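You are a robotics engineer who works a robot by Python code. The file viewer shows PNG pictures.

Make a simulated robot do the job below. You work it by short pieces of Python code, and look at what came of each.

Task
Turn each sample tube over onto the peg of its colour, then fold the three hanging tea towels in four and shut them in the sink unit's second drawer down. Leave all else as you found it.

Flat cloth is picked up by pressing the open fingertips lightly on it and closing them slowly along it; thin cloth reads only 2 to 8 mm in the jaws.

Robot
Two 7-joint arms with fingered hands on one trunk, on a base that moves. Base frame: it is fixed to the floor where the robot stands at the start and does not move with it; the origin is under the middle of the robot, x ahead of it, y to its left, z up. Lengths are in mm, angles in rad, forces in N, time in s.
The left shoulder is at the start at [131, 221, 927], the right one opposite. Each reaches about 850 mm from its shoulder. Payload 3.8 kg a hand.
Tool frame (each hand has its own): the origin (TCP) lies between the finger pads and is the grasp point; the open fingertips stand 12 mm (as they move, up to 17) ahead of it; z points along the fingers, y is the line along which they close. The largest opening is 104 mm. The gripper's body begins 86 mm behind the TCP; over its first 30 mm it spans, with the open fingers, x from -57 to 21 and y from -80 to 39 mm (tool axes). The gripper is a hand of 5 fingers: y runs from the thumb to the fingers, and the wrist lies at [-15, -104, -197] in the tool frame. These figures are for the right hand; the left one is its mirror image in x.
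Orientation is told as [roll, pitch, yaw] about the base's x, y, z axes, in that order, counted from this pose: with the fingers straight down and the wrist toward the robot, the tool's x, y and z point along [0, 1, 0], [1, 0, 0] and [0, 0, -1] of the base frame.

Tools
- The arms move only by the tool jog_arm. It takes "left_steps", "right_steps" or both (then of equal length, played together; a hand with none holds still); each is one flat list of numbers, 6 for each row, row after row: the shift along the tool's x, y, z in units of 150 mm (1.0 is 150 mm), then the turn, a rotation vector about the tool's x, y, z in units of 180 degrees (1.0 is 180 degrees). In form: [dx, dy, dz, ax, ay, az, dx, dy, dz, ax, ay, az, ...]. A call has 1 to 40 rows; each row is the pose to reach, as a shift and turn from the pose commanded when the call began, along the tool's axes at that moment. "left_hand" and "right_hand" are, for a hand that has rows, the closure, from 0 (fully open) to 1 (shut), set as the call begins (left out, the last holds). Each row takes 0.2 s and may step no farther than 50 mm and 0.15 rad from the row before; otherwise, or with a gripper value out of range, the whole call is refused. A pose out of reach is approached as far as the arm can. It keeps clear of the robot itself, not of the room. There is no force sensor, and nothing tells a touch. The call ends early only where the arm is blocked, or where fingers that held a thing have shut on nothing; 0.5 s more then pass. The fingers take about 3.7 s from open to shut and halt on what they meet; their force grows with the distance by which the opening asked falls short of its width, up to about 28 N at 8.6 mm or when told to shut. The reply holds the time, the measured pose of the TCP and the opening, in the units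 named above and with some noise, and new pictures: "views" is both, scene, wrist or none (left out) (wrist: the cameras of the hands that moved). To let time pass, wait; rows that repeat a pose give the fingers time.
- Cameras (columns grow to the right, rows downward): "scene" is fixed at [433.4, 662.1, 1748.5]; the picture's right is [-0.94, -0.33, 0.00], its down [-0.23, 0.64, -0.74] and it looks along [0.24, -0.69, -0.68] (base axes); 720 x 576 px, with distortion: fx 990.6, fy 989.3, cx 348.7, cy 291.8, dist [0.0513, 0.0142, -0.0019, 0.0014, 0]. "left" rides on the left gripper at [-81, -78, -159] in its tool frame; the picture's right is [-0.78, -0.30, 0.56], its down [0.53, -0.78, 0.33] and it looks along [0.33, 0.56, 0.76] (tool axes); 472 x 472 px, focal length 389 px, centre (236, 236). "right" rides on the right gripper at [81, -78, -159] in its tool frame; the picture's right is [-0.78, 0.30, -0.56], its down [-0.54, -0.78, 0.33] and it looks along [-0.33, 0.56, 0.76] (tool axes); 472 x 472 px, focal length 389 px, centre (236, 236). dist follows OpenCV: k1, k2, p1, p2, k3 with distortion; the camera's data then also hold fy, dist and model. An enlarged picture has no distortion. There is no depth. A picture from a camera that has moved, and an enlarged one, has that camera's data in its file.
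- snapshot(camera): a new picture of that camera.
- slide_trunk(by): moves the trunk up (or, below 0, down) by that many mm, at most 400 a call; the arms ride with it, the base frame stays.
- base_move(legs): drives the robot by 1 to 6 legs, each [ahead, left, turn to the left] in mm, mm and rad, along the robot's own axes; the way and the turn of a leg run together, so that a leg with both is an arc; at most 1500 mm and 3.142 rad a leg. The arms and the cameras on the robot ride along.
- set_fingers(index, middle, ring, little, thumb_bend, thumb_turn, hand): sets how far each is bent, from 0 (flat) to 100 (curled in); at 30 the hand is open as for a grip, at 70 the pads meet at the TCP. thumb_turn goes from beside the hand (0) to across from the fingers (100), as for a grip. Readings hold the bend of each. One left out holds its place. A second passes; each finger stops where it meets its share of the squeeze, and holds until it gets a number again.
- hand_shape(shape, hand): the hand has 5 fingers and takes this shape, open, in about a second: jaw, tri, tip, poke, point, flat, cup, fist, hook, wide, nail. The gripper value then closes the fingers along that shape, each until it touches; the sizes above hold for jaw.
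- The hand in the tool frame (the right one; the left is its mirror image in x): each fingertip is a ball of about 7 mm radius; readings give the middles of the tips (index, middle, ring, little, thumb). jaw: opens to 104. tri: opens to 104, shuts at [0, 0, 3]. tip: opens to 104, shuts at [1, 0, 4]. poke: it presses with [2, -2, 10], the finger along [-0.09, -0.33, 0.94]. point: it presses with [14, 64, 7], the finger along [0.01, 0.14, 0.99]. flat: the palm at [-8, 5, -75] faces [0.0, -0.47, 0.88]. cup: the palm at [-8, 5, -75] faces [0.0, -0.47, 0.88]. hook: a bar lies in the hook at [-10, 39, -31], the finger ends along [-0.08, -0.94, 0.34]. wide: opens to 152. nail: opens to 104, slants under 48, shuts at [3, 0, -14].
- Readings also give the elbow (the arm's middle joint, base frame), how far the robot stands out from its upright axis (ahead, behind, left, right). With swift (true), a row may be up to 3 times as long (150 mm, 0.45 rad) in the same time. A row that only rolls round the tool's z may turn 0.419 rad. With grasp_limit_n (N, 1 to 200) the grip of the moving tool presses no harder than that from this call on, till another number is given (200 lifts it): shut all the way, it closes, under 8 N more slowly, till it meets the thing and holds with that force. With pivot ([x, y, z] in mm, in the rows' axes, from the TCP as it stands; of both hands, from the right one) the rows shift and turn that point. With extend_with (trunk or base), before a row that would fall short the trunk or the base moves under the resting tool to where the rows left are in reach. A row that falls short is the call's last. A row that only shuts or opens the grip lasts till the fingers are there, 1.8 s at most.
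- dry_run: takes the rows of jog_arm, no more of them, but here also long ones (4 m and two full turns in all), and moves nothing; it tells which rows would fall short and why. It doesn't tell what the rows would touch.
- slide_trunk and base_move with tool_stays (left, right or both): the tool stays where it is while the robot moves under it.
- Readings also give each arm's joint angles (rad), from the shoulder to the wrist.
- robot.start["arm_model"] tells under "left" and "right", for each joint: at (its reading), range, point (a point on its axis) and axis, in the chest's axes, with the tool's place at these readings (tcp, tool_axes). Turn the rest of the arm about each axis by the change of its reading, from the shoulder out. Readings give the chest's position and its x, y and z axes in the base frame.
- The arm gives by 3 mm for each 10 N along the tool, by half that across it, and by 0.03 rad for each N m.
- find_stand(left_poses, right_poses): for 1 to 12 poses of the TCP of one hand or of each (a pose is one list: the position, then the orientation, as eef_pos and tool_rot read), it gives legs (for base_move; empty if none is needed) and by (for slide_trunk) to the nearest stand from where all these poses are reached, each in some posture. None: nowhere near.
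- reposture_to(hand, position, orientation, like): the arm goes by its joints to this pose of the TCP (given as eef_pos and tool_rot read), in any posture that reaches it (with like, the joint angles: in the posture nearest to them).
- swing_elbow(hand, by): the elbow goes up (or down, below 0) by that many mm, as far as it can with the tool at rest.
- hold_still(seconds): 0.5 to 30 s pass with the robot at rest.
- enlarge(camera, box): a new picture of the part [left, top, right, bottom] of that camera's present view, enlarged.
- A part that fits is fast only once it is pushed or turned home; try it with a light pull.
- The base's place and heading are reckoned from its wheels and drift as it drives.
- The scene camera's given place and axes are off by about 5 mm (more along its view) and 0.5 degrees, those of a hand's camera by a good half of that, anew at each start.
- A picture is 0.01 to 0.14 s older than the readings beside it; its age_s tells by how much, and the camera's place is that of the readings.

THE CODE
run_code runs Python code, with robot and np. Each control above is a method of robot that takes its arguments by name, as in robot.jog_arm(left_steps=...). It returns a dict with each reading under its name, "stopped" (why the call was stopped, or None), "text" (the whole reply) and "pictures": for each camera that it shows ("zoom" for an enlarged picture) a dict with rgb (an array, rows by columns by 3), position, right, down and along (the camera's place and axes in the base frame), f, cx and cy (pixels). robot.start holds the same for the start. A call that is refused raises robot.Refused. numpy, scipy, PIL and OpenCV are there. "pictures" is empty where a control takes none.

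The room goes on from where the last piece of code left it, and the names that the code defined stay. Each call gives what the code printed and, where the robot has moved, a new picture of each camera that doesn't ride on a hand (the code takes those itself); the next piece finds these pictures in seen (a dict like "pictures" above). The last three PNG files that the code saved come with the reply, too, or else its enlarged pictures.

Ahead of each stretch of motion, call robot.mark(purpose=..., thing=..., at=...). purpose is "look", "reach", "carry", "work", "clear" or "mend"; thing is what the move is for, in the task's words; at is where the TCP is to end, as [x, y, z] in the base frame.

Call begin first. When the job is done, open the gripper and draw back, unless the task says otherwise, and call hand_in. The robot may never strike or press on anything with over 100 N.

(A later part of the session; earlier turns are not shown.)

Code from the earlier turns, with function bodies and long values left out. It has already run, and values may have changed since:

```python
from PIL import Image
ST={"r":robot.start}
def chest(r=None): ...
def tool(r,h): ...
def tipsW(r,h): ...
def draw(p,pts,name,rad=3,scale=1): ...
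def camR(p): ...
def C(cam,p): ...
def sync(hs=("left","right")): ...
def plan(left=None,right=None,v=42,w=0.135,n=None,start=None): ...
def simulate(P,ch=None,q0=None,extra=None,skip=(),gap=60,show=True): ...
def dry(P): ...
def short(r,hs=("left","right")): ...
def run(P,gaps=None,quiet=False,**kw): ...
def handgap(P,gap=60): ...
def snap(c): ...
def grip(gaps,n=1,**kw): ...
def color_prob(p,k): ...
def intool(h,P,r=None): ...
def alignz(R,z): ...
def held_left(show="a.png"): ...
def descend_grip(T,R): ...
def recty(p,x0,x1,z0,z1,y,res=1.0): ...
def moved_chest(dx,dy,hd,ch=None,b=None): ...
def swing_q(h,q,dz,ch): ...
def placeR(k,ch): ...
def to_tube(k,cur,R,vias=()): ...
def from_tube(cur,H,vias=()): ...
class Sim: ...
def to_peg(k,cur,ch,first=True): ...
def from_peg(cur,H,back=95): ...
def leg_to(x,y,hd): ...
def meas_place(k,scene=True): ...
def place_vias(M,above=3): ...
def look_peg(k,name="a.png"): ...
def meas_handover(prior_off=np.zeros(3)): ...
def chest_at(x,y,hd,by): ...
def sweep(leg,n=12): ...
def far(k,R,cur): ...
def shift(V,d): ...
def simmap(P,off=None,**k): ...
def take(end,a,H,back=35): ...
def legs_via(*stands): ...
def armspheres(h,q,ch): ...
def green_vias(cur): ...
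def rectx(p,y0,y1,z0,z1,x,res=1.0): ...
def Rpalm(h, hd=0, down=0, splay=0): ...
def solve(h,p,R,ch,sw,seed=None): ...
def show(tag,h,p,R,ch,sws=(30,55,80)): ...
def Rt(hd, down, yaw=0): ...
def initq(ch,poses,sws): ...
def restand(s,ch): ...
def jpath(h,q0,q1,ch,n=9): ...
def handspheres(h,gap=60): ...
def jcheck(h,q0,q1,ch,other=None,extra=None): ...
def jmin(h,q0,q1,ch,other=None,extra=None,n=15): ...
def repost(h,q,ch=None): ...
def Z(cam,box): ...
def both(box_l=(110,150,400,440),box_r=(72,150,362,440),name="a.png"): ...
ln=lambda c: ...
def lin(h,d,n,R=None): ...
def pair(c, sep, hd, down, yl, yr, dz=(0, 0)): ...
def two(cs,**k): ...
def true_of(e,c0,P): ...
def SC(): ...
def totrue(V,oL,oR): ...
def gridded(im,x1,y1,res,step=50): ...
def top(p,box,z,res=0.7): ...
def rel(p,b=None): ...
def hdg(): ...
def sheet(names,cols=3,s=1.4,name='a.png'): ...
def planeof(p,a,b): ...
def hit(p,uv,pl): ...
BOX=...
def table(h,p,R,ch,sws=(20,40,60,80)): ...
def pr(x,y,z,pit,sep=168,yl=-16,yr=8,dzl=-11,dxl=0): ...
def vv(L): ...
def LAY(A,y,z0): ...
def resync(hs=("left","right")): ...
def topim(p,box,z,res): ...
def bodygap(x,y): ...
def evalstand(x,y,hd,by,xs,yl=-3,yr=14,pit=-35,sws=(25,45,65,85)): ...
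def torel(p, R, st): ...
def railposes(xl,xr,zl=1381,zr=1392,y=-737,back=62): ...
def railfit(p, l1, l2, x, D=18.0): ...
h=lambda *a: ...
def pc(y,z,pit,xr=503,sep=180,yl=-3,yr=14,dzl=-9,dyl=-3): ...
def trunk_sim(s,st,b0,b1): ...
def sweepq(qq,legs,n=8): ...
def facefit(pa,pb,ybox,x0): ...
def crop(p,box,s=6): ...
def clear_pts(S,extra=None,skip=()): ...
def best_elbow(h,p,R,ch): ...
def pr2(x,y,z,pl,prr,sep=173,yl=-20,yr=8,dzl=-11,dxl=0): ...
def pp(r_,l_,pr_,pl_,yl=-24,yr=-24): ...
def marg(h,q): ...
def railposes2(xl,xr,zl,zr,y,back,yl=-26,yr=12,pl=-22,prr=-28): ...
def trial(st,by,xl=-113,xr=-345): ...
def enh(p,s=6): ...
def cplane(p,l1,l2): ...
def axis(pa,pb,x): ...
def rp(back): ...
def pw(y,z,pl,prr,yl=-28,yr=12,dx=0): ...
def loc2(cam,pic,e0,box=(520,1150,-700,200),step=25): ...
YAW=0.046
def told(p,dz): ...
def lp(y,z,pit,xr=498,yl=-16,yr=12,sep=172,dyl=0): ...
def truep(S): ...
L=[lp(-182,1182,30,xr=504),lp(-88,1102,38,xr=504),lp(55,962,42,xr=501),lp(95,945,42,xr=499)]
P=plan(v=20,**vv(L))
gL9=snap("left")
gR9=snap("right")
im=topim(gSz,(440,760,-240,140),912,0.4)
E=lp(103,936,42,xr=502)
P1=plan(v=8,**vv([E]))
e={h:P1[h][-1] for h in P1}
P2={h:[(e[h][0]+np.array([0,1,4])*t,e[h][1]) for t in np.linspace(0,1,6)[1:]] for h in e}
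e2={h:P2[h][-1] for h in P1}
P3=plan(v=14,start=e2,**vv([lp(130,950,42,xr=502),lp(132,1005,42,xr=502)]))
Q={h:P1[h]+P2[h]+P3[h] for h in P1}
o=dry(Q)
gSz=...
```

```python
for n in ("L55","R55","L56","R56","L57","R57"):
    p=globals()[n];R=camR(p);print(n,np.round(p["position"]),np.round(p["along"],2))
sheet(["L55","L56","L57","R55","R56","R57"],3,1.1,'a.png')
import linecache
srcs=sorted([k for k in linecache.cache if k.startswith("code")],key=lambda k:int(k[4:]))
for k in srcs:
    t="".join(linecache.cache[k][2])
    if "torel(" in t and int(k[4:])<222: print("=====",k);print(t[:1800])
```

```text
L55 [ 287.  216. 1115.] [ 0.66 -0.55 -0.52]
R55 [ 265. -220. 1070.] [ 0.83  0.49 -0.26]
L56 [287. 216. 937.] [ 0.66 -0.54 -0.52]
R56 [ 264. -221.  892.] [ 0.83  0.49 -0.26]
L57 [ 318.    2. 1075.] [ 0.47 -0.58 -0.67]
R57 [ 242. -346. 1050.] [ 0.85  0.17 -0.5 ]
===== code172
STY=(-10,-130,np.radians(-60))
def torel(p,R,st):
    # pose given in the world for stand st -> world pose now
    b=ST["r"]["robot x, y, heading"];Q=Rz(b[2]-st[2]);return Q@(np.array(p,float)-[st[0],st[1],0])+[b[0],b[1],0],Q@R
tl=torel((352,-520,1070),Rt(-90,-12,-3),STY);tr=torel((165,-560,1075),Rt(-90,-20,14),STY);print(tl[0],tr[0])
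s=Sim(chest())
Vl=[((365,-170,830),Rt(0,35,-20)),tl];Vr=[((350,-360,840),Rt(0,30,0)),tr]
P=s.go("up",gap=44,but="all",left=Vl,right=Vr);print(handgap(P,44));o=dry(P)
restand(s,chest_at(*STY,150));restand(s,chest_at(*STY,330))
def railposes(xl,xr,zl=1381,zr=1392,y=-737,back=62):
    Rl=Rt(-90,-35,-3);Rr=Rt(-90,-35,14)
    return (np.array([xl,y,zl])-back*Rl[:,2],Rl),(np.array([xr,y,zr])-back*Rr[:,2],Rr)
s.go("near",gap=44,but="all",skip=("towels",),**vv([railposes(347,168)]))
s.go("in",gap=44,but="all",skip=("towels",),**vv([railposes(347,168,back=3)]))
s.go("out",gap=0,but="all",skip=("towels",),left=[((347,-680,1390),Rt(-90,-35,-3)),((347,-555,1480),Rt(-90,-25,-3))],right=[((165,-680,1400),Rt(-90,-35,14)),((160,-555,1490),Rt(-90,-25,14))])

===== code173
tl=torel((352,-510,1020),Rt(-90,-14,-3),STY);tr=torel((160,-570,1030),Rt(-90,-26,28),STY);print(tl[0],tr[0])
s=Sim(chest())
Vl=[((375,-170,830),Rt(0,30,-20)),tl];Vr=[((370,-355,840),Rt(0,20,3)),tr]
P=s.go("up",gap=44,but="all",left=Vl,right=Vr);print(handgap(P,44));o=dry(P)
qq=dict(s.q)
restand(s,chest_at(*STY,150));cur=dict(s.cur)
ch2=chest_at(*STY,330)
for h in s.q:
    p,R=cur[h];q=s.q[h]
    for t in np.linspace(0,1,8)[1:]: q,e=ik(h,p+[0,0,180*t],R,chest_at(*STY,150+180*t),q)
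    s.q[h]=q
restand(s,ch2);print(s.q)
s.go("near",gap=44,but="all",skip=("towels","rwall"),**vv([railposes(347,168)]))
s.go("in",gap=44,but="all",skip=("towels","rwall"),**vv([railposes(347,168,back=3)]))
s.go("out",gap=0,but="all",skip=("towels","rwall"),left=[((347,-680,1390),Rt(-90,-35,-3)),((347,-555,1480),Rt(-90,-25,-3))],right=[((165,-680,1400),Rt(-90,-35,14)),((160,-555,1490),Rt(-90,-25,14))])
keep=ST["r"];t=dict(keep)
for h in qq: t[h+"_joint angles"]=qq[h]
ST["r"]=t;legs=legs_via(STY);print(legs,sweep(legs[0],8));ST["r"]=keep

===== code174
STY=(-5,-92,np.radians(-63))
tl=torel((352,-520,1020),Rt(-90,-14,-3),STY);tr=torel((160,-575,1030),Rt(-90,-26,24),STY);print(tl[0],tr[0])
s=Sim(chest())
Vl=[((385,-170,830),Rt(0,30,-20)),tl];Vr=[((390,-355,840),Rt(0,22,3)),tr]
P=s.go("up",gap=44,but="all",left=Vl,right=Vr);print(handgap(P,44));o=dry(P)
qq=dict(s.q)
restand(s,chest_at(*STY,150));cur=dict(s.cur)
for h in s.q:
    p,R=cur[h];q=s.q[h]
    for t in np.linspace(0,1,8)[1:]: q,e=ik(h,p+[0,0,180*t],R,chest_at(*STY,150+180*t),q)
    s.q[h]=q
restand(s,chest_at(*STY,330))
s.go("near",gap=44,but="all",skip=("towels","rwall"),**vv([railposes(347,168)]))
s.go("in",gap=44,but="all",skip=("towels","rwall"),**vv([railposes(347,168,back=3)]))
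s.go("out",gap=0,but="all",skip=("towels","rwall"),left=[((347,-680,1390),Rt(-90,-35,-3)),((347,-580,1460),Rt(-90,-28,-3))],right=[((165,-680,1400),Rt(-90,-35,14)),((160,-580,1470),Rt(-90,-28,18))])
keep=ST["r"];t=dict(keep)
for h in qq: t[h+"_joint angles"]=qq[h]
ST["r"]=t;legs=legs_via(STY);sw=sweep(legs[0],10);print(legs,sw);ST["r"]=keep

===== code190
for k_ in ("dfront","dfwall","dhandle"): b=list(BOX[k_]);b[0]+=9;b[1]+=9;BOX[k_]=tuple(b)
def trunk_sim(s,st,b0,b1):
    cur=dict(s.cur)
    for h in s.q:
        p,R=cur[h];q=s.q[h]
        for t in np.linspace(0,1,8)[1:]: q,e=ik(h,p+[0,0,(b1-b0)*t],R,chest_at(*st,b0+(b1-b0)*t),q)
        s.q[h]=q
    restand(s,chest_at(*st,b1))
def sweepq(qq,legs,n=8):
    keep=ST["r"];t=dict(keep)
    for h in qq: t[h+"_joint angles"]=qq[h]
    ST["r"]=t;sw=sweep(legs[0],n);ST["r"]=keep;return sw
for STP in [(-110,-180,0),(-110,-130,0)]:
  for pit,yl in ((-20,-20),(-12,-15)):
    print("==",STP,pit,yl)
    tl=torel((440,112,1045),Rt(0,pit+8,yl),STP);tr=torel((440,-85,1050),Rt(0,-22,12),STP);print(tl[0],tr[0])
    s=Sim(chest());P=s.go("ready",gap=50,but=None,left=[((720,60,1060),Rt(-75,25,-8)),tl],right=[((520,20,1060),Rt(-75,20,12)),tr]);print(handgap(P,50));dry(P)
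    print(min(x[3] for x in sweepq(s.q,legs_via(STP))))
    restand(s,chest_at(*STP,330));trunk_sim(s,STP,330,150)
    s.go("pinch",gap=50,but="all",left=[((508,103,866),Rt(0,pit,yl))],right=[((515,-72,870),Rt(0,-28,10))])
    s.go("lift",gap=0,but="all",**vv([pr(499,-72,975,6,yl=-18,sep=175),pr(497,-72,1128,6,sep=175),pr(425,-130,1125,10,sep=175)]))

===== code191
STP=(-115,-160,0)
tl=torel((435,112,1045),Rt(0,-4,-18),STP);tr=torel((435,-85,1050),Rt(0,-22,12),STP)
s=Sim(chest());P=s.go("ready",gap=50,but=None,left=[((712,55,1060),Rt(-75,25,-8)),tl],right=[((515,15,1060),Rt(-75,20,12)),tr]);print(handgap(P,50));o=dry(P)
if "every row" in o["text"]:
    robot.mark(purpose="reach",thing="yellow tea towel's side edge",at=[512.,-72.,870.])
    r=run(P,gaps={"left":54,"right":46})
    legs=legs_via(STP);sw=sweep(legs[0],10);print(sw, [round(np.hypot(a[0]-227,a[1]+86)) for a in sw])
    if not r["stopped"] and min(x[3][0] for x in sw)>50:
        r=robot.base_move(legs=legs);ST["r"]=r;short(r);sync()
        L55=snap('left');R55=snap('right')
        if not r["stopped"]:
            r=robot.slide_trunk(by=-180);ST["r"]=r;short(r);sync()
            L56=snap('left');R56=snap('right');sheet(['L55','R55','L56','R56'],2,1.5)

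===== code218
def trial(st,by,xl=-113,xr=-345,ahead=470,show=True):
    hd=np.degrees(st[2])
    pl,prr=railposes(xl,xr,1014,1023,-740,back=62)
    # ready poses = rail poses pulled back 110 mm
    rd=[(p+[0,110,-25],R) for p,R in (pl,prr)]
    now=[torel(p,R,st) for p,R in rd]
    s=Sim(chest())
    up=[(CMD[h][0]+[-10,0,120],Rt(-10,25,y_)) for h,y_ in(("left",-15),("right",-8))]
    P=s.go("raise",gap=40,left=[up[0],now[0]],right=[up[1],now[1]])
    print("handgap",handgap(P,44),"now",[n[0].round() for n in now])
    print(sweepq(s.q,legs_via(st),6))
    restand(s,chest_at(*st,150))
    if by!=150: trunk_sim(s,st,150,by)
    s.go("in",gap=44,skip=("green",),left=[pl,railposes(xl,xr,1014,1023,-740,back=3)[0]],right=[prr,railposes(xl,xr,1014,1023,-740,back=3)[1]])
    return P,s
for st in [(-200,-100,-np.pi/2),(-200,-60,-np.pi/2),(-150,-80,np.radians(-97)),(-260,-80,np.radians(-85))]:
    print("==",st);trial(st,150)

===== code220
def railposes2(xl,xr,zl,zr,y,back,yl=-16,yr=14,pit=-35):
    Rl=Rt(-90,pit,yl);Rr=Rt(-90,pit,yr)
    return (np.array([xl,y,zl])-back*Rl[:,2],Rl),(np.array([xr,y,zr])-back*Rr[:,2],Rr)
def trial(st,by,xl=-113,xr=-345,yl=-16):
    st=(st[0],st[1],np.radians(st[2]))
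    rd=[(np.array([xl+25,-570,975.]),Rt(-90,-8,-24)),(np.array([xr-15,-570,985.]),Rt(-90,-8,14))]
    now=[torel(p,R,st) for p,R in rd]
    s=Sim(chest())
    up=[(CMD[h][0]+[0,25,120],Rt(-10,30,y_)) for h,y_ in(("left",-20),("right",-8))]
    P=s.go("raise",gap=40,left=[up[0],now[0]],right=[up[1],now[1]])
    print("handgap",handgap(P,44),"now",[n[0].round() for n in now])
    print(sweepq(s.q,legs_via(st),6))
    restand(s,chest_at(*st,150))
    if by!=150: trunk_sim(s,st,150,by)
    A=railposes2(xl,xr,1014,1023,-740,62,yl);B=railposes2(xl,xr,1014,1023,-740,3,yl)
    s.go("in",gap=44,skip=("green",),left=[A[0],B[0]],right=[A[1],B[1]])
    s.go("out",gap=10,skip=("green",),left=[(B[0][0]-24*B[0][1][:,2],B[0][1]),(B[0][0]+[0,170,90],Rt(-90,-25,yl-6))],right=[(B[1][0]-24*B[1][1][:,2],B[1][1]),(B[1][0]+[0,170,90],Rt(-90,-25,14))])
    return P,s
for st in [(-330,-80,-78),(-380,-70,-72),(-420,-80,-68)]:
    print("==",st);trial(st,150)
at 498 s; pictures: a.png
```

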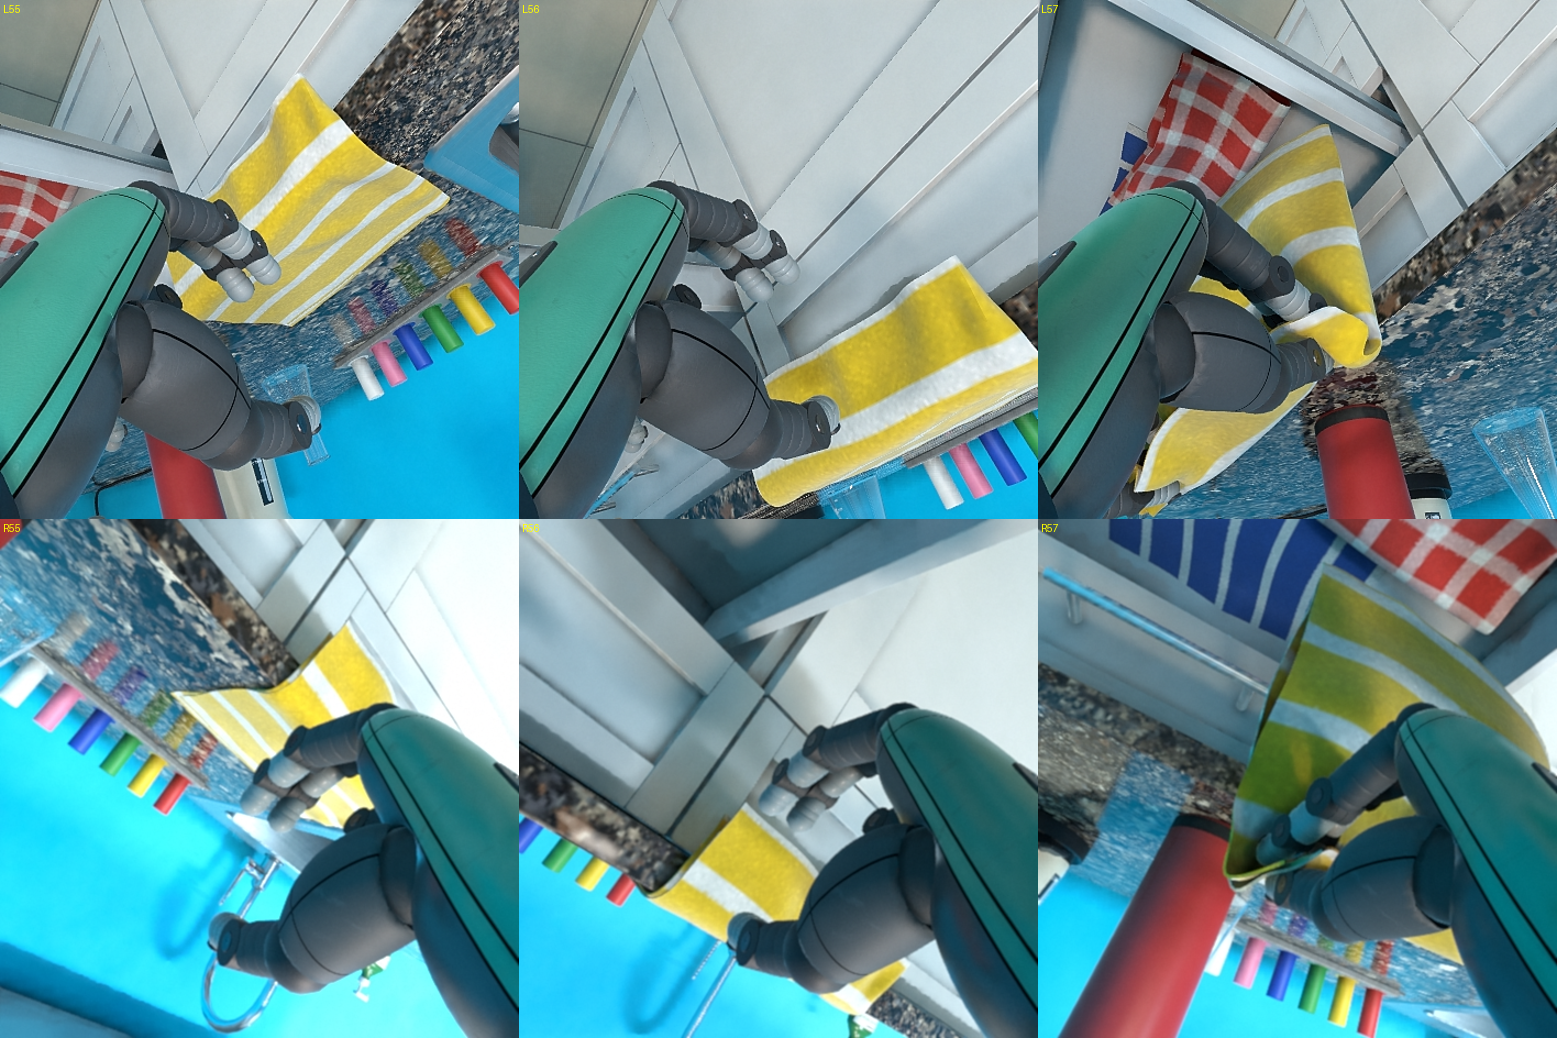

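```python
STP=(-112,-185,0)
tl=torel((430,92,1075),Rt(0,-4,-18),STP);tr=torel((430,-140,1080),Rt(0,-22,12),STP);print(tl[0],tr[0])
s=Sim(chest());P=s.go("ready",gap=50,but=None,left=[((712,55,1075),Rt(-75,25,-12)),tl],right=[((515,5,1075),Rt(-75,20,12)),tr]);print(handgap(P,50));o=dry(P)
tb=told([STP[0],STP[1],0],0);STt=(tb[0],tb[1],-YAW);print(STt)
print(sweepq(s.q,legs_via(STt),10))
restand(s,chest_at(*STP,360));trunk_sim(s,STP,360,150)
Rl=Rt(0,-20,-20);Rr=Rt(0,-28,8)
s.go("pinch",gap=50,but="all",left=[((515,94,866),Rl)],right=[((527,-118,867),Rr)])
kk=dict(sep=212)
s.go("lift",gap=0,but="all",**vv([pr2(512,-118,890,-14,-26,dxl=-12,dzl=-3,**kk),pr2(497,-120,975,0,-20,dxl=-6,**kk),pr2(485,-124,1105,4,-16,yr=8,**kk),pr2(425,-200,1085,8,-14,yr=2,**kk),pr2(420,-380,985,12,-4,yr=-8,**kk)]))
q0=dict(s.q)
for st in [STP,(-100,-200,np.radians(-12)),(-80,-170,np.radians(-18))]:
    print("==",st);s=Sim(chest_at(*STP,150),dict(q0));restand(s,chest_at(*st,150))
    k2=dict(sep=212,yl=-24,yr=-12)
    s.go("hover",gap=0,but="all",**vv([pr2(380,-516,870,26,20,**k2)]))
    s.go("out",gap=0,but="all",**vv([pr2(400,-516,810,30,28,**k2),pr2(495,-516,735,38,38,**k2)]))
    s.go("back",gap=0,but="all",**vv([pr2(455,-516,715,45,45,**k2),pr2(395,-516,675,50,50,**k2),pr2(350,-516,745,50,50,**k2)]))
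```

```text
[ 751.97  -35.66 1075.  ] [ 558.78 -164.12 1080.  ]
ready: left 11 rows; hand (61, 'slab:15', 0) arm (87, 'wallcab:6', 4) err 0.0 jm 0.35 q [ 0.12  1.11 -0.41  2.   -2.52  0.59  0.47] elbow [ 649.  482. 1196.]
right 11 rows; hand (73, 'slab:18', 0) arm (186, 'slab:13', 10) err 0.0 jm 0.24 q [ 1.42  0.23 -2.09  1.7  -0.1  -1.3  -1.17] elbow [ 167. -129. 1273.]
(88, 0)
DRY: every row is in reach
(np.float64(-113.68520719997281), np.float64(-174.1157700171415), -0.046)
[(221, 262, -56, (99, 'thermos15')), (166, 232, -50, (102, 'slab:16')), (113, 196, -44, (103, 'slab:16')), (65, 155, -38, (107, 'slab:16')), (22, 109, -32, (107, 'slab:16')), (-17, 58, -27, (107, 'slab:16')), (-50, 4, -21, (107, 'slab:13')), (-78, -53, -15, (113, 'slab:14')), (-99, -113, -9, (125, 'slab:15')), (-114, -174, -3, (143, 'slab:15'))]
  stand: {'left': (array([ 432.,   92., 1070.]), (352, 'slab:13'), (161, 'slab:14')), 'right': (array([ 432., -140., 1075.]), (221, 'rail1:6'), (158, 'slab:14'))}
  stand: {'left': (array([432.,  92., 860.]), (265, 'slab:13'), (92, 'slab:28')), 'right': (array([ 432., -140.,  865.]), (112, 'dfront:13'), (85, 'dleft:6'))}
pinch: left 4 rows; hand (19, 'slab:28', 3) arm (196, 'slab:13', 3) err 0.0 jm 0.1 q [ 0.27  0.95 -0.39  1.85 -2.76  0.3   0.43] elbow [ -4. 268. 935.]
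right 4 rows; hand (9, 'cab:15', 3) arm (97, 'dfront:13', 2) err 0.0 jm 0.51 q [ 1.51  0.1  -2.02  1.43 -0.18 -1.27 -1.17] elbow [ 234. -410. 1027.]
lift: left 14 rows; hand (14, 'slab:15', 0) arm (202, 'slab:13', 0) err 0.0 jm 0.18 q [ 1.14  0.56 -0.97  2.19 -2.47  1.57  0.93] elbow [175. 172. 975.]
right 14 rows; hand (3, 'slab:15', 0) arm (69, 'wall:6', 13) err 0.0 jm 0.1 q [ 1.79  1.07 -1.73  2.41  0.48 -1.44 -1.53] elbow [ 118. -649. 1111.]
== (-112, -185, 0)
  stand: {'left': (array([ 420., -168.,  974.]), (282, 'dfront:6'), (111, 'slab:15')), 'right': (array([ 420., -380.,  985.]), (69, 'wall:6'), (113, 'slab:18'))}
hover: left 6 rows; hand (112, 'slab:15', 0) arm (181, 'dfront:6', 5) err 0.0 jm 0.33 q [ 1.07  0.2  -1.18  1.87 -2.53  1.52  1.03] elbow [186.  68. 935.]
right 6 rows; hand (117, 'slab:18', 0) arm (0, 'green:6', 5) err 0.0 jm 0.09 q [ 1.74  1.46 -1.83  2.33  0.79 -1.21 -1.9 ] elbow [  15. -693. 1102.]
out: left 6 rows; hand (52, 'slab:2', 5) arm (84, 'slab:13', 5) err 0.0 jm 0.34 q [ 1.11 -0.01 -1.13  1.04 -2.29  1.17  0.6 ] elbow [193.   7. 944.]
right 6 rows; hand (44, 'h1:26', 5) arm (5, 'green:6', 0) err 0.0 jm 0.23 q [ 1.6   0.9  -1.87  1.51  1.17 -1.07 -2.2 ] elbow [ 154. -616. 1070.]
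back: left 6 rows; hand (32, 'dfwall:13', 5) arm (90, 'slab:13', 0) err 0.0 jm 0.4 q [ 0.94  0.16 -1.16  1.58 -2.26  1.44  0.91] elbow [163.  55. 907.]
right 6 rows; hand (37, 'dfwall:13', 4) arm (47, 'green:6', 5) err 0.0 jm 0.53 q [ 1.65  1.19 -1.91  1.98  1.2  -1.29 -2.12] elbow [  86. -667. 1087.]
== (-100, -200, np.float64(-0.20943951023931956))
  stand: {'left': (array([ 424., -294.,  974.]), (216, 'slab:6'), (106, 'slab:15')), 'right': (array([ 380., -501.,  985.]), (12, 'green:6'), (148, 'slab:18'))}
hover: left 5 rows; hand (108, 'slab:15', 0) arm (177, 'dfront:6', 4) err 0.0 jm 0.32 q [ 0.97  0.49 -1.08  2.13 -2.54  1.58  1.15] elbow [230.  74. 930.]
right 5 rows; hand (128, 'dfront:13', 4) arm (1, 'green:6', 3) err 0.0 jm 0.11 q [ 1.74  1.08 -1.8   2.22  0.82 -1.23 -1.86] elbow [  25. -703. 1101.]
out: left 6 rows; hand (52, 'slab:2', 5) arm (84, 'slab:13', 5) err 0.0 jm 0.32 q [ 0.98  0.37 -1.05  1.44 -2.32  1.23  0.77] elbow [234.  39. 925.]
right 6 rows; hand (44, 'h1:26', 5) arm (4, 'green:6', 0) err 0.0 jm 0.35 q [ 1.57  0.56 -1.82  1.34  1.18 -1.11 -2.26] elbow [ 143. -610. 1055.]
back: left 6 rows; hand (32, 'dfwall:13', 5) arm (90, 'slab:13', 0) err 0.0 jm 0.57 q [ 0.84  0.47 -1.06  1.86 -2.26  1.44  1.05] elbow [206.  72. 903.]
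right 6 rows; hand (37, 'dfwall:13', 4) arm (39, 'green:6', 5) err 0.0 jm 0.66 q [ 1.63  0.85 -1.87  1.85  1.23 -1.32 -2.12] elbow [  83. -670. 1076.]
== (-80, -170, np.float64(-0.3141592653589793))
  stand: {'left': (array([ 431., -318.,  974.]), (169, 'slab:6'), (99, 'slab:15')), 'right': (array([ 366., -520.,  985.]), (9, 'green:6'), (161, 'slab:18'))}
hover: left 5 rows; hand (101, 'slab:15', 0) arm (170, 'slab:6', 0) err 0.0 jm 0.27 q [ 0.95  0.51 -1.08  2.18 -2.6   1.64  1.26] elbow [272.  73. 926.]
right 5 rows; hand (128, 'dfront:13', 4) arm (2, 'green:6', 3) err 0.0 jm 0.11 q [ 1.74  1.05 -1.81  2.19  0.84 -1.17 -1.95] elbow [   2. -680. 1102.]
out: left 6 rows; hand (52, 'slab:2', 5) arm (84, 'slab:13', 5) err 0.0 jm 0.27 q [ 0.93  0.45 -1.04  1.56 -2.36  1.25  0.9 ] elbow [270.  60. 920.]
right 6 rows; hand (44, 'h1:26', 5) arm (4, 'green:6', 0) err 0.0 jm 0.38 q [ 1.57  0.49 -1.83  1.3   1.2  -1.09 -2.34] elbow [ 131. -589. 1054.]
back: left 6 rows; hand (32, 'dfwall:13', 5) arm (90, 'slab:13', 0) err 0.0 jm 0.53 q [ 0.8   0.51 -1.05  1.93 -2.31  1.44  1.17] elbow [245.  82. 900.]
right 6 rows; hand (37, 'dfwall:13', 4) arm (37, 'green:6', 5) err 0.0 jm 0.66 q [ 1.65  0.8  -1.89  1.82  1.24 -1.3  -2.21] elbow [  66. -649. 1077.]
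at 498 s; pictures: scene
```

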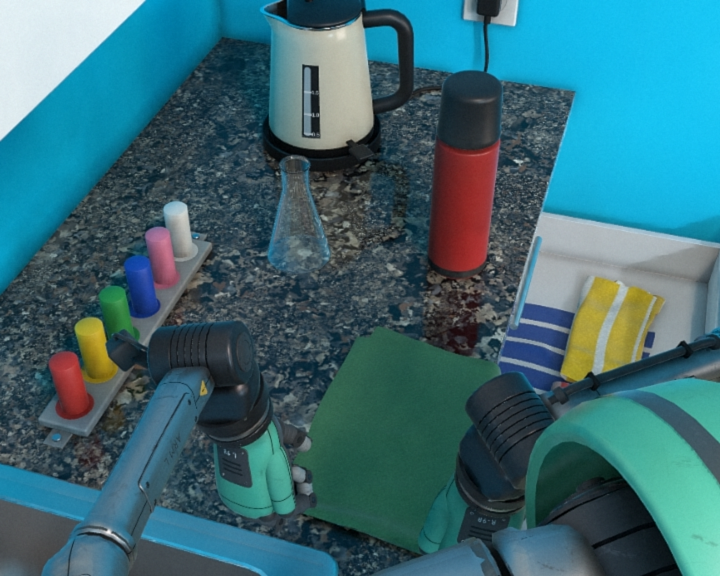

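```python
BOX["green"]=(-690,-10,-800,-722,1008,1045)   # only the bare rail is left there
for STP in [(-105,-200,0),(-115,-190,0)]:
    print("=====",STP)
    tl=torel((430,92,1075),Rt(0,-4,-18),STP);tr=torel((432,-140,1080),Rt(0,-22,12),STP);print(tl[0],tr[0])
    s=Sim(chest());P=s.go("ready",gap=50,but=None,left=[((712,55,1075),Rt(-75,25,-12)),tl],right=[((515,5,1075),Rt(-75,20,12)),tr])
    restand(s,chest_at(*STP,360));trunk_sim(s,STP,360,150)
    s.go("pinch",gap=50,but="all",left=[((515,94,866),Rl)],right=[((527,-118,867),Rr)])
    kk=dict(sep=212)
    s.go("lift",gap=0,but="all",**vv([pr2(512,-118,890,-14,-26,dxl=-12,dzl=-3,**kk),pr2(497,-120,975,0,-20,dxl=-6,**kk),pr2(485,-124,1105,4,-16,yr=8,**kk),pr2(425,-200,1085,8,-14,yr=2,**kk),pr2(400,-380,985,12,-4,yr=0,**kk)]))
    k2=dict(sep=212,yl=-20,yr=0)
    s.go("hover",gap=0,but="all",**vv([pr2(375,-407,875,26,20,**k2)]))
    s.go("out",gap=0,but="all",**vv([pr2(400,-407,815,30,28,**k2),pr2(500,-407,735,38,38,**k2)]))
    s.go("back",gap=0,but="all",**vv([pr2(455,-407,715,45,45,**k2),pr2(395,-407,670,50,50,**k2),pr2(350,-407,745,50,50,**k2)]))
```

```text
===== (-105, -200, 0)
[ 760.58  -21.53 1075.  ] [ 568.5  -151.65 1080.  ]
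ready: left 11 rows; hand (61, 'slab:15', 0) arm (85, 'wallcab:6', 4) err 0.0 jm 0.37 q [ 0.07  1.18 -0.39  2.01 -2.49  0.53  0.5 ] elbow [ 653.  494. 1214.]
right 11 rows; hand (73, 'slab:18', 0) arm (181, 'slab:13', 10) err 0.0 jm 0.24 q [ 1.42  0.18 -2.09  1.68 -0.08 -1.32 -1.17] elbow [ 179. -123. 1272.]
  stand: {'left': (array([ 432.,   92., 1070.]), (352, 'slab:13'), (161, 'slab:14')), 'right': (array([ 434., -140., 1075.]), (220, 'rail1:6'), (157, 'slab:14'))}
  stand: {'left': (array([432.,  92., 860.]), (265, 'slab:13'), (92, 'slab:28')), 'right': (array([ 434., -140.,  865.]), (112, 'dfront:13'), (85, 'dleft:6'))}
pinch: left 4 rows; hand (19, 'slab:28', 3) arm (196, 'slab:13', 3) err 0.0 jm 0.08 q [ 0.24  1.02 -0.38  1.86 -2.78  0.26  0.5 ] elbow [ -3. 264. 950.]
right 4 rows; hand (9, 'cab:15', 3) arm (97, 'dfront:13', 2) err 0.0 jm 0.46 q [ 1.51  0.06 -2.02  1.41 -0.16 -1.29 -1.17] elbow [ 241. -412. 1026.]
lift: left 14 rows; hand (14, 'slab:15', 0) arm (202, 'slab:13', 0) err 0.0 jm 0.15 q [ 1.12  0.64 -0.96  2.31 -2.45  1.59  0.98] elbow [170. 176. 976.]
right 14 rows; hand (3, 'slab:15', 0) arm (39, 'wall:6', 13) err 36.6 jm 0.03 q [ 1.78  1.17 -1.74  2.48  0.45 -1.35 -1.61] elbow [ 100. -679. 1109.]
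hover: left 5 rows; hand (124, 'dfront:16', 4) arm (230, 'dfront:10', 4) err 0.0 jm 0.22 q [ 0.99  0.57 -1.07  2.18 -2.44  1.54  1.02] elbow [157. 158. 941.]
right 5 rows; hand (129, 'dfront:13', 4) arm (33, 'wall:6', 3) err 32.7 jm 0.03 q [ 1.72  1.22 -1.8   2.42  0.8  -1.25 -1.78] elbow [  87. -685. 1099.]
out: left 6 rows; hand (31, 'dleft:12', 5) arm (82, 'slab:13', 5) err 0.0 jm 0.38 q [ 1.04  0.34 -1.09  1.37 -2.25  1.24  0.61] elbow [183.  93. 933.]
right 6 rows; hand (40, 'h1:26', 5) arm (37, 'wall:6', 0) err 0.0 jm 0.15 q [ 1.58  0.76 -1.82  1.57  1.21 -1.03 -2.19] elbow [ 187. -601. 1062.]
back: left 7 rows; hand (18, 'dleft:12', 2) arm (89, 'slab:13', 0) err 0.0 jm 0.54 q [ 0.88  0.51 -1.1   1.87 -2.18  1.47  0.9 ] elbow [142. 142. 915.]
right 7 rows; hand (36, 'dfwall:13', 5) arm (65, 'wall:6', 6) err 0.0 jm 0.47 q [ 1.61  1.01 -1.87  2.05  1.25 -1.22 -2.03] elbow [ 137. -653. 1077.]
===== (-115, -190, 0)
[ 757.79  -35.39 1075.  ] [ 565.71 -165.51 1080.  ]
ready: left 11 rows; hand (61, 'slab:15', 0) arm (87, 'wallcab:6', 4) err 0.0 jm 0.37 q [ 0.12  1.11 -0.41  1.99 -2.49  0.58  0.45] elbow [ 650.  482. 1197.]
right 11 rows; hand (73, 'slab:18', 0) arm (182, 'slab:13', 10) err 0.0 jm 0.24 q [ 1.42  0.21 -2.08  1.67 -0.09 -1.29 -1.18] elbow [ 171. -127. 1272.]
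  stand: {'left': (array([ 432.,   92., 1070.]), (352, 'slab:13'), (161, 'slab:14')), 'right': (array([ 434., -140., 1075.]), (221, 'rail1:6'), (157, 'slab:14'))}
  stand: {'left': (array([432.,  92., 860.]), (265, 'slab:13'), (92, 'slab:28')), 'right': (array([ 434., -140.,  865.]), (112, 'dfront:13'), (85, 'dleft:6'))}
pinch: left 4 rows; hand (19, 'slab:28', 3) arm (196, 'slab:13', 3) err 0.0 jm 0.13 q [ 0.28  0.96 -0.39  1.83 -2.73  0.29  0.41] elbow [ -5. 264. 937.]
right 4 rows; hand (9, 'cab:15', 3) arm (97, 'dfront:13', 2) err 0.0 jm 0.49 q [ 1.5   0.09 -2.01  1.4  -0.17 -1.26 -1.17] elbow [ 231. -410. 1025.]
lift: left 14 rows; hand (14, 'slab:15', 0) arm (202, 'slab:13', 0) err 0.0 jm 0.19 q [ 1.13  0.59 -0.96  2.26 -2.46  1.6   0.96] elbow [166. 174. 973.]
right 14 rows; hand (3, 'slab:15', 0) arm (45, 'wall:6', 13) err 15.9 jm 0.03 q [ 1.79  1.2  -1.75  2.48  0.46 -1.3  -1.63] elbow [  83. -673. 1110.]
hover: left 5 rows; hand (124, 'dfront:16', 4) arm (229, 'dfront:10', 4) err 0.0 jm 0.27 q [ 1.    0.53 -1.07  2.13 -2.45  1.54  1.  ] elbow [153. 156. 939.]
right 5 rows; hand (129, 'dfront:13', 4) arm (40, 'green:6', 3) err 11.7 jm 0.03 q [ 1.74  1.24 -1.81  2.39  0.81 -1.21 -1.82] elbow [  73. -677. 1101.]
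out: left 6 rows; hand (31, 'dleft:12', 5) arm (82, 'slab:13', 5) err 0.0 jm 0.41 q [ 1.05  0.28 -1.08  1.3  -2.26  1.24  0.59] elbow [178.  88. 935.]
right 6 rows; hand (40, 'h1:26', 5) arm (45, 'wall:6', 0) err 0.0 jm 0.18 q [ 1.59  0.75 -1.83  1.52  1.24 -1.02 -2.24] elbow [ 178. -590. 1064.]
back: left 7 rows; hand (18, 'dleft:12', 2) arm (89, 'slab:13', 0) err 0.0 jm 0.53 q [ 0.89  0.46 -1.09  1.81 -2.19  1.48  0.88] elbow [138. 139. 912.]
right 7 rows; hand (36, 'dfwall:13', 5) arm (74, 'wall:6', 6) err 0.0 jm 0.5 q [ 1.63  1.01 -1.88  2.01  1.28 -1.2  -2.07] elbow [ 126. -644. 1080.]
at 498 s; pictures: none, as the robot has not moved
```

```python
STP=(-120,-175,0)
tl=torel((430,92,1075),Rt(0,-4,-18),STP);tr=torel((432,-140,1080),Rt(0,-22,12),STP)
s=Sim(chest());P=s.go("ready",gap=50,but=None,left=[((712,50,1070),Rt(-75,25,-12)),tl],right=[((515,5,1075),Rt(-75,20,12)),tr]);print(handgap(P,50));o=dry(P)
tb=told([STP[0],STP[1],0],0);STt=(tb[0],tb[1],-YAW)
if "every row" in o["text"]:
    robot.mark(purpose="reach",thing="green tea towel's side edge",at=[527.,-118.,867.])
    r=run(P,gaps={"left":54,"right":46})
    legs=legs_via(STt);sw=sweep(legs[0],10)
    dc=[round(float(np.linalg.norm(truep(np.array([[a[0],a[1],0.,0]]))[0,:2]-[236,-86]))) for a in sw];print(sw,dc)
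    if not r["stopped"] and min(x[3][0] for x in sw)>50 and min(dc)>=280:
        r=robot.base_move(legs=legs);ST["r"]=r;short(r);sync()
        gL11=snap('left');gR11=snap('right');sheet([gL11,gR11],2,1.5)
```

```text
ready: left 11 rows; hand (61, 'slab:15', 0) arm (94, 'wallcab:6', 3) err 0.0 jm 0.34 q [ 0.16  1.05 -0.42  1.99 -2.53  0.63  0.44] elbow [ 645.  471. 1182.]
right 11 rows; hand (73, 'slab:18', 0) arm (187, 'slab:13', 10) err 0.0 jm 0.24 q [ 1.42  0.26 -2.09  1.7  -0.11 -1.27 -1.18] elbow [ 158. -133. 1273.]
(88, 0)
DRY: every row is in reach
t 501.3 stopped None chest [205.7, 286.1, 1333.3] base [221.2, 262.3, -0.984]
   left [748.7, -46.6, 1074.6] [-2.79, 1.501, -0.95] gap 52.5 elb [645.0, 472.0, 1183.0] q [0.147, 1.052, -0.415, 1.986, -2.52, 0.627, 0.431]
   right [556.4, -178.6, 1080.3] [2.927, 1.19, -0.99] gap 46.1 elb [158.0, -132.9, 1274.0] q [1.422, 0.262, -2.08, 1.696, -0.105, -1.264, -1.187]
[(221, 262, -56, (87, 'thermos15')), (165, 233, -50, (100, 'thermos15')), (113, 199, -44, (105, 'slab:16')), (64, 159, -38, (107, 'slab:16')), (19, 114, -32, (107, 'slab:16')), (-20, 65, -27, (107, 'slab:16')), (-54, 12, -21, (108, 'slab:13')), (-83, -44, -15, (113, 'slab:14')), (-105, -103, -9, (125, 'slab:15')), (-121, -164, -3, (143, 'slab:15'))] [354, 332, 316, 305, 300, 302, 310, 325, 344, 367]
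t 505.6 stopped None chest [-151.8, -171.4, 1333.4] base [-120.1, -172.8, -0.028]
   left [433.1, 79.8, 1074.9] [-2.78, 1.501, 0.016] gap 52.5 elb [-50.1, 294.9, 1183.0] q [0.147, 1.051, -0.415, 1.988, -2.52, 0.628, 0.433]
   right [429.6, -153.1, 1079.7] [2.934, 1.185, -0.028] gap 46.1 elb [163.0, -450.9, 1271.9] q [1.417, 0.26, -2.082, 1.693, -0.115, -1.269, -1.18]
at 506 s; pictures: scene, left.png, right.png, a.png
```

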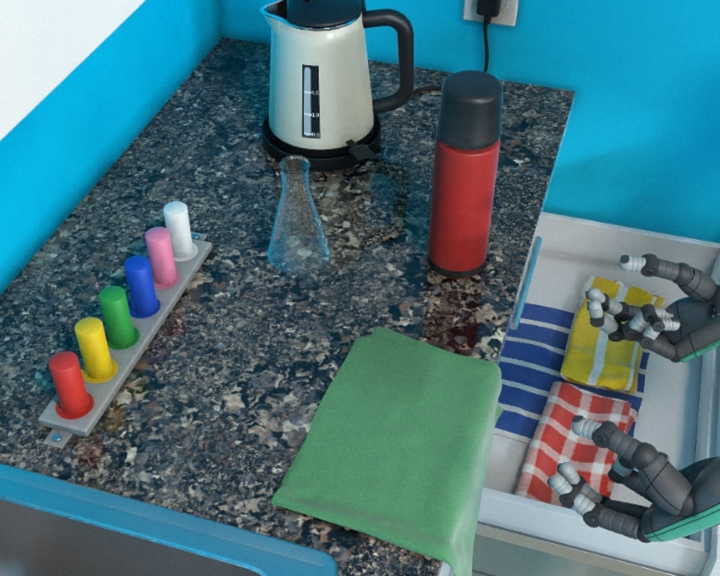

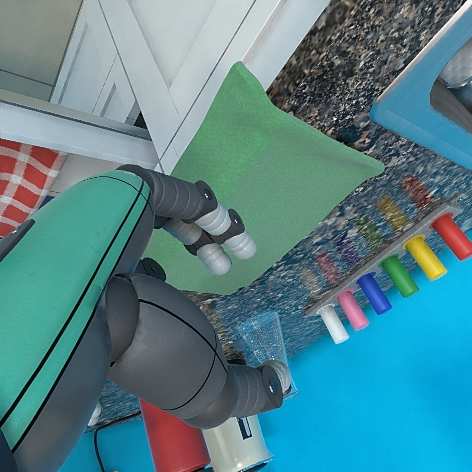

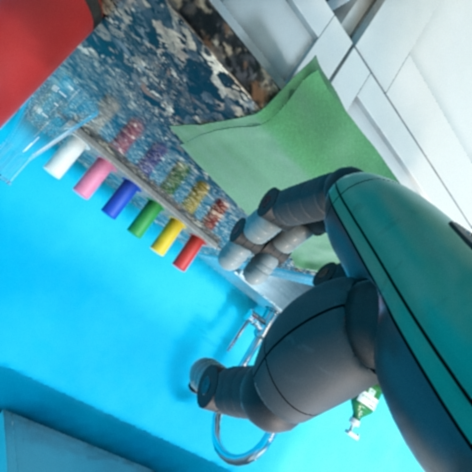

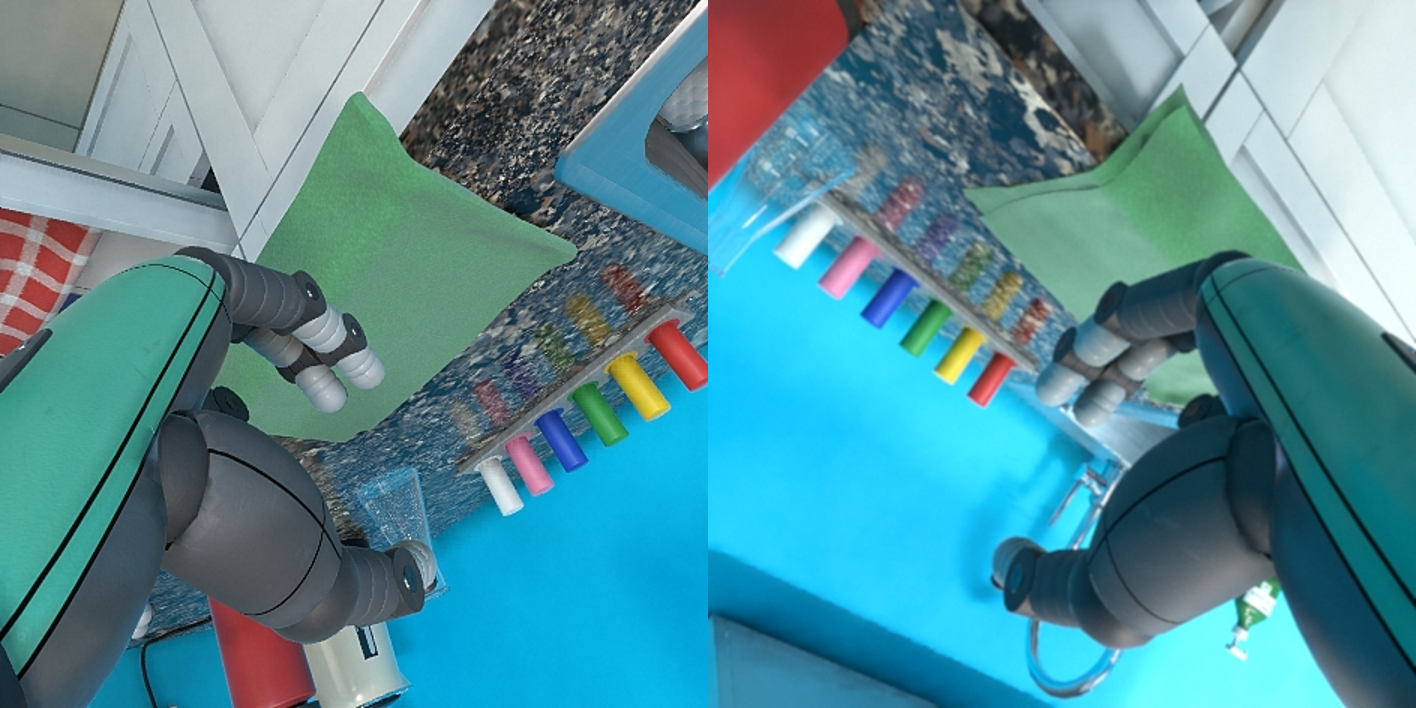

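```python
gL11z=Z("left",[190,30,310,150]);gR11z=Z("right",[240,30,360,150]);gS11=Z("scene",[420,330,580,576])
cL=C("left",gL11)["position"];cR=C("right",gR11)["position"]
f=lambda c,dz:np.r_[truep(c[None].copy())[0]-c+[0,0,dz],0,0,30]
eL=loc2("left",gL11,f(cL,0),box=(530,1000,-500,140));eR=loc2("right",gR11,f(cR,-7.5),box=(530,1000,-500,140))
if eL is not None: print("left TCP true",true_of(eL,cL,tool(r,"left")[0]))
if eR is not None: print("right TCP true",true_of(eR,cR,tool(r,"right")[0]))
S=SC();pts=np.vstack([tipsW(r,'left')[[0,1,4]],tipsW(r,'right')[[0,1,4]]]);draw(S,pts,'b.png',scale=1.5)
sheet([gL11z,gR11z],2,1.3)
```

```text
left 139 [ -5.8   9.5   0.2   3.2 -10.3  32.7] 0.07 [ 645. -315.  910.] [970. 110. 910.]
right 82 [ 7.3  8.2 -4.1  9.4 23.9 26. ] 0.11 [ 570. -290.  910.] [945.  35. 910.]
left TCP true [ 432.13   93.81 1076.02]
right TCP true [ 433.51 -140.57 1072.78]
at 506 s; pictures: b.png, a.png
```

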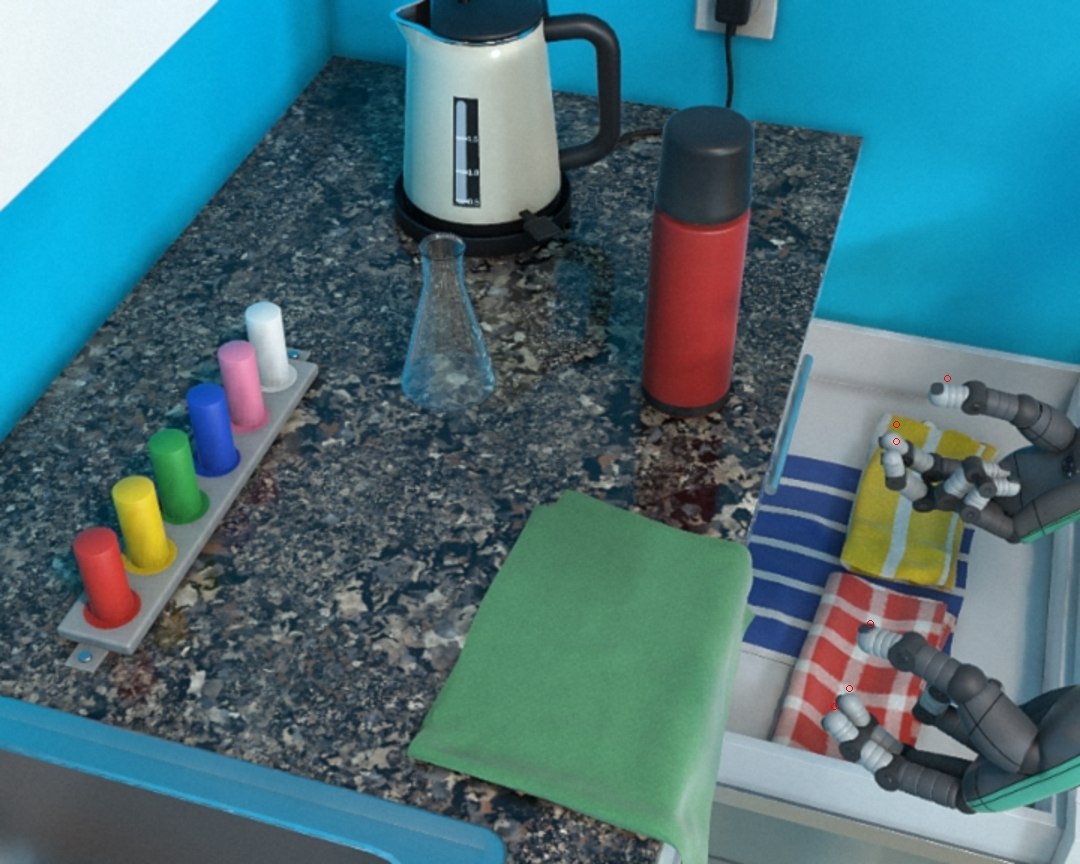

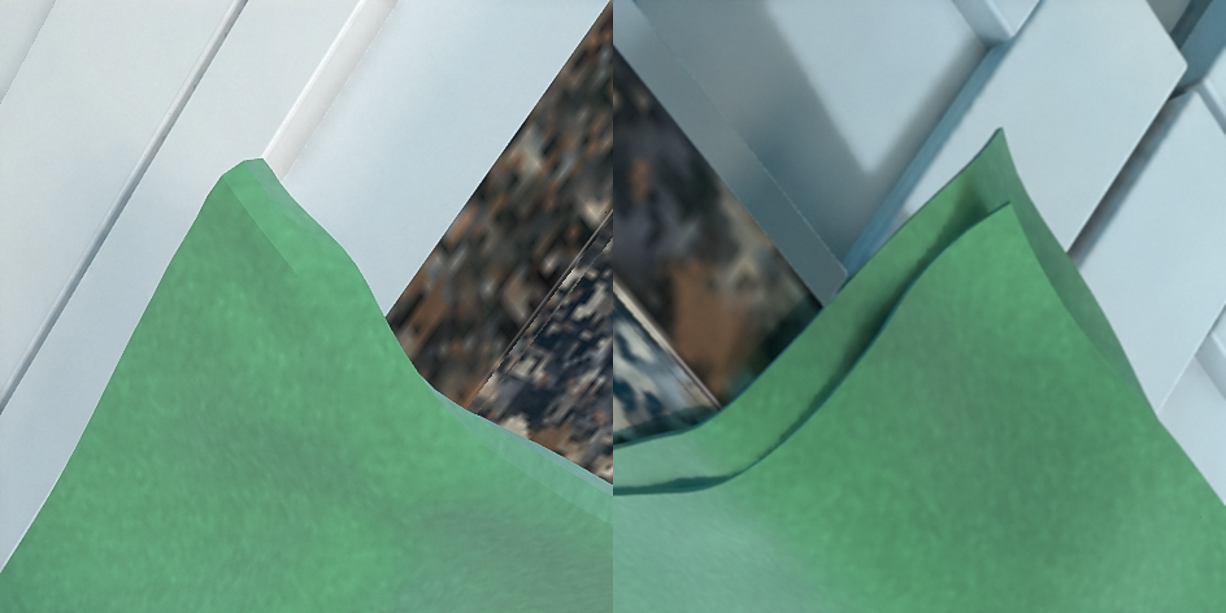

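```python
r=robot.slide_trunk(by=-210);ST["r"]=r;short(r);sync()
gL12=snap('left');gR12=snap('right');sheet([gL12,gR12],2,1.5)
```

```text
t 508.8 stopped None chest [-102.5, -172.0, 1119.2] base [-120.1, -172.7, -0.028]
   left [432.7, 80.7, 867.0] [-2.847, 1.497, -0.049] gap 52.5 elb [-65.0, 260.9, 910.9] q [-0.037, 0.819, -0.002, 2.178, -2.489, 0.792, 0.166]
   right [429.1, -152.2, 871.4] [2.937, 1.185, -0.026] gap 46.1 elb [159.1, -492.1, 954.1] q [1.161, 0.417, -1.655, 1.871, -0.375, -1.325, -1.58]
at 509 s; pictures: scene, left.png, right.png, a.png
```

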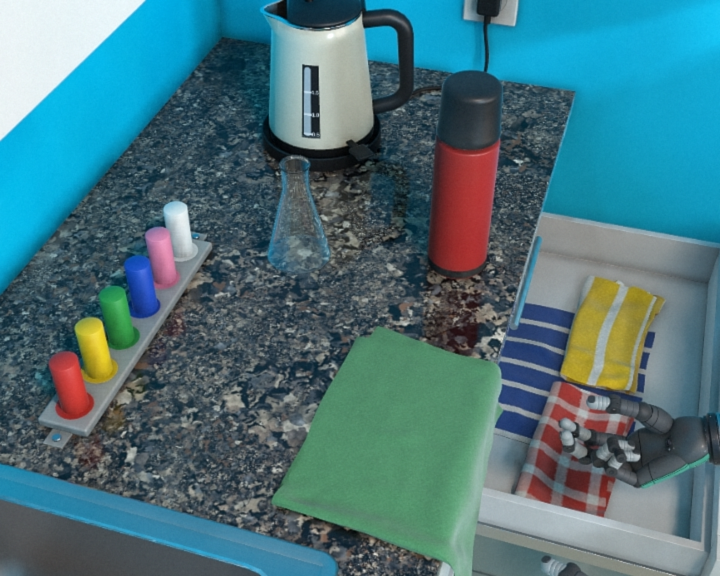

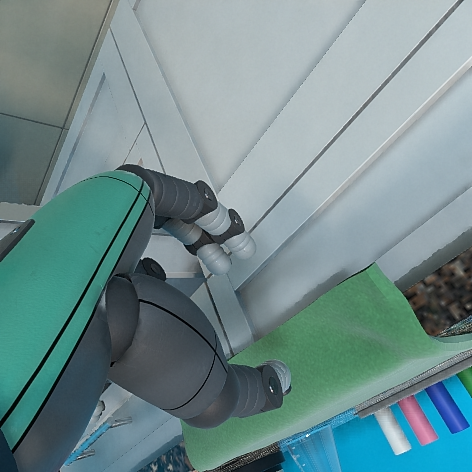

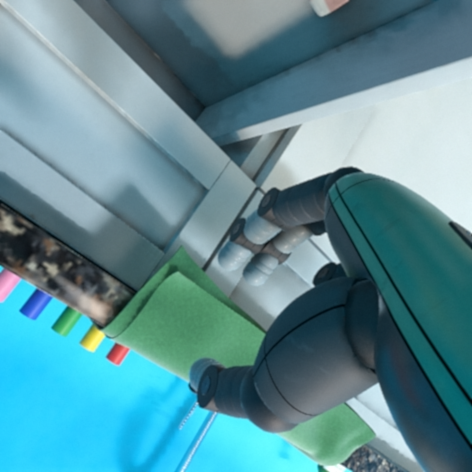

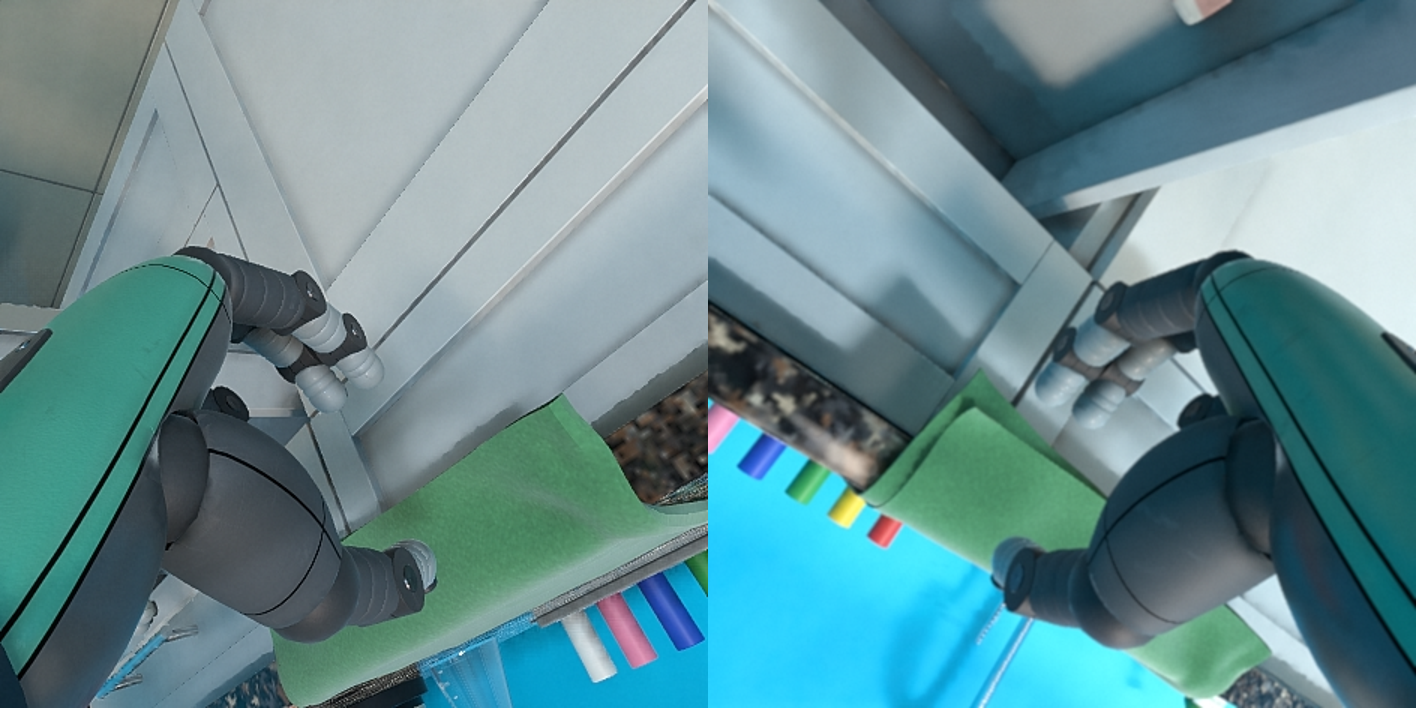

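```python
gL12z=Z("left",[310,230,430,350]);gR12z=Z("right",[120,220,240,340]);sheet([gL11z,gR11z,gL12z,gR12z],2,1.0)
gL11c,gR11c,gL12c,gR12c=C("left",gL11),C("right",gR11),C("left",gL12),C("right",gR12)
print(facefit(gR11c,gR12c,(-240,-175),533),facefit(gL11c,gL12c,(125,160),528))
```

```text
[(np.float64(0.34), np.float64(545.0)), (np.float64(0.32), np.float64(546.0)), (np.float64(0.32), np.float64(544.0))] [(np.float64(0.25), np.float64(524.0)), (np.float64(0.24), np.float64(525.0)), (np.float64(0.24), np.float64(522.0))]
at 509 s; pictures: a.png
```

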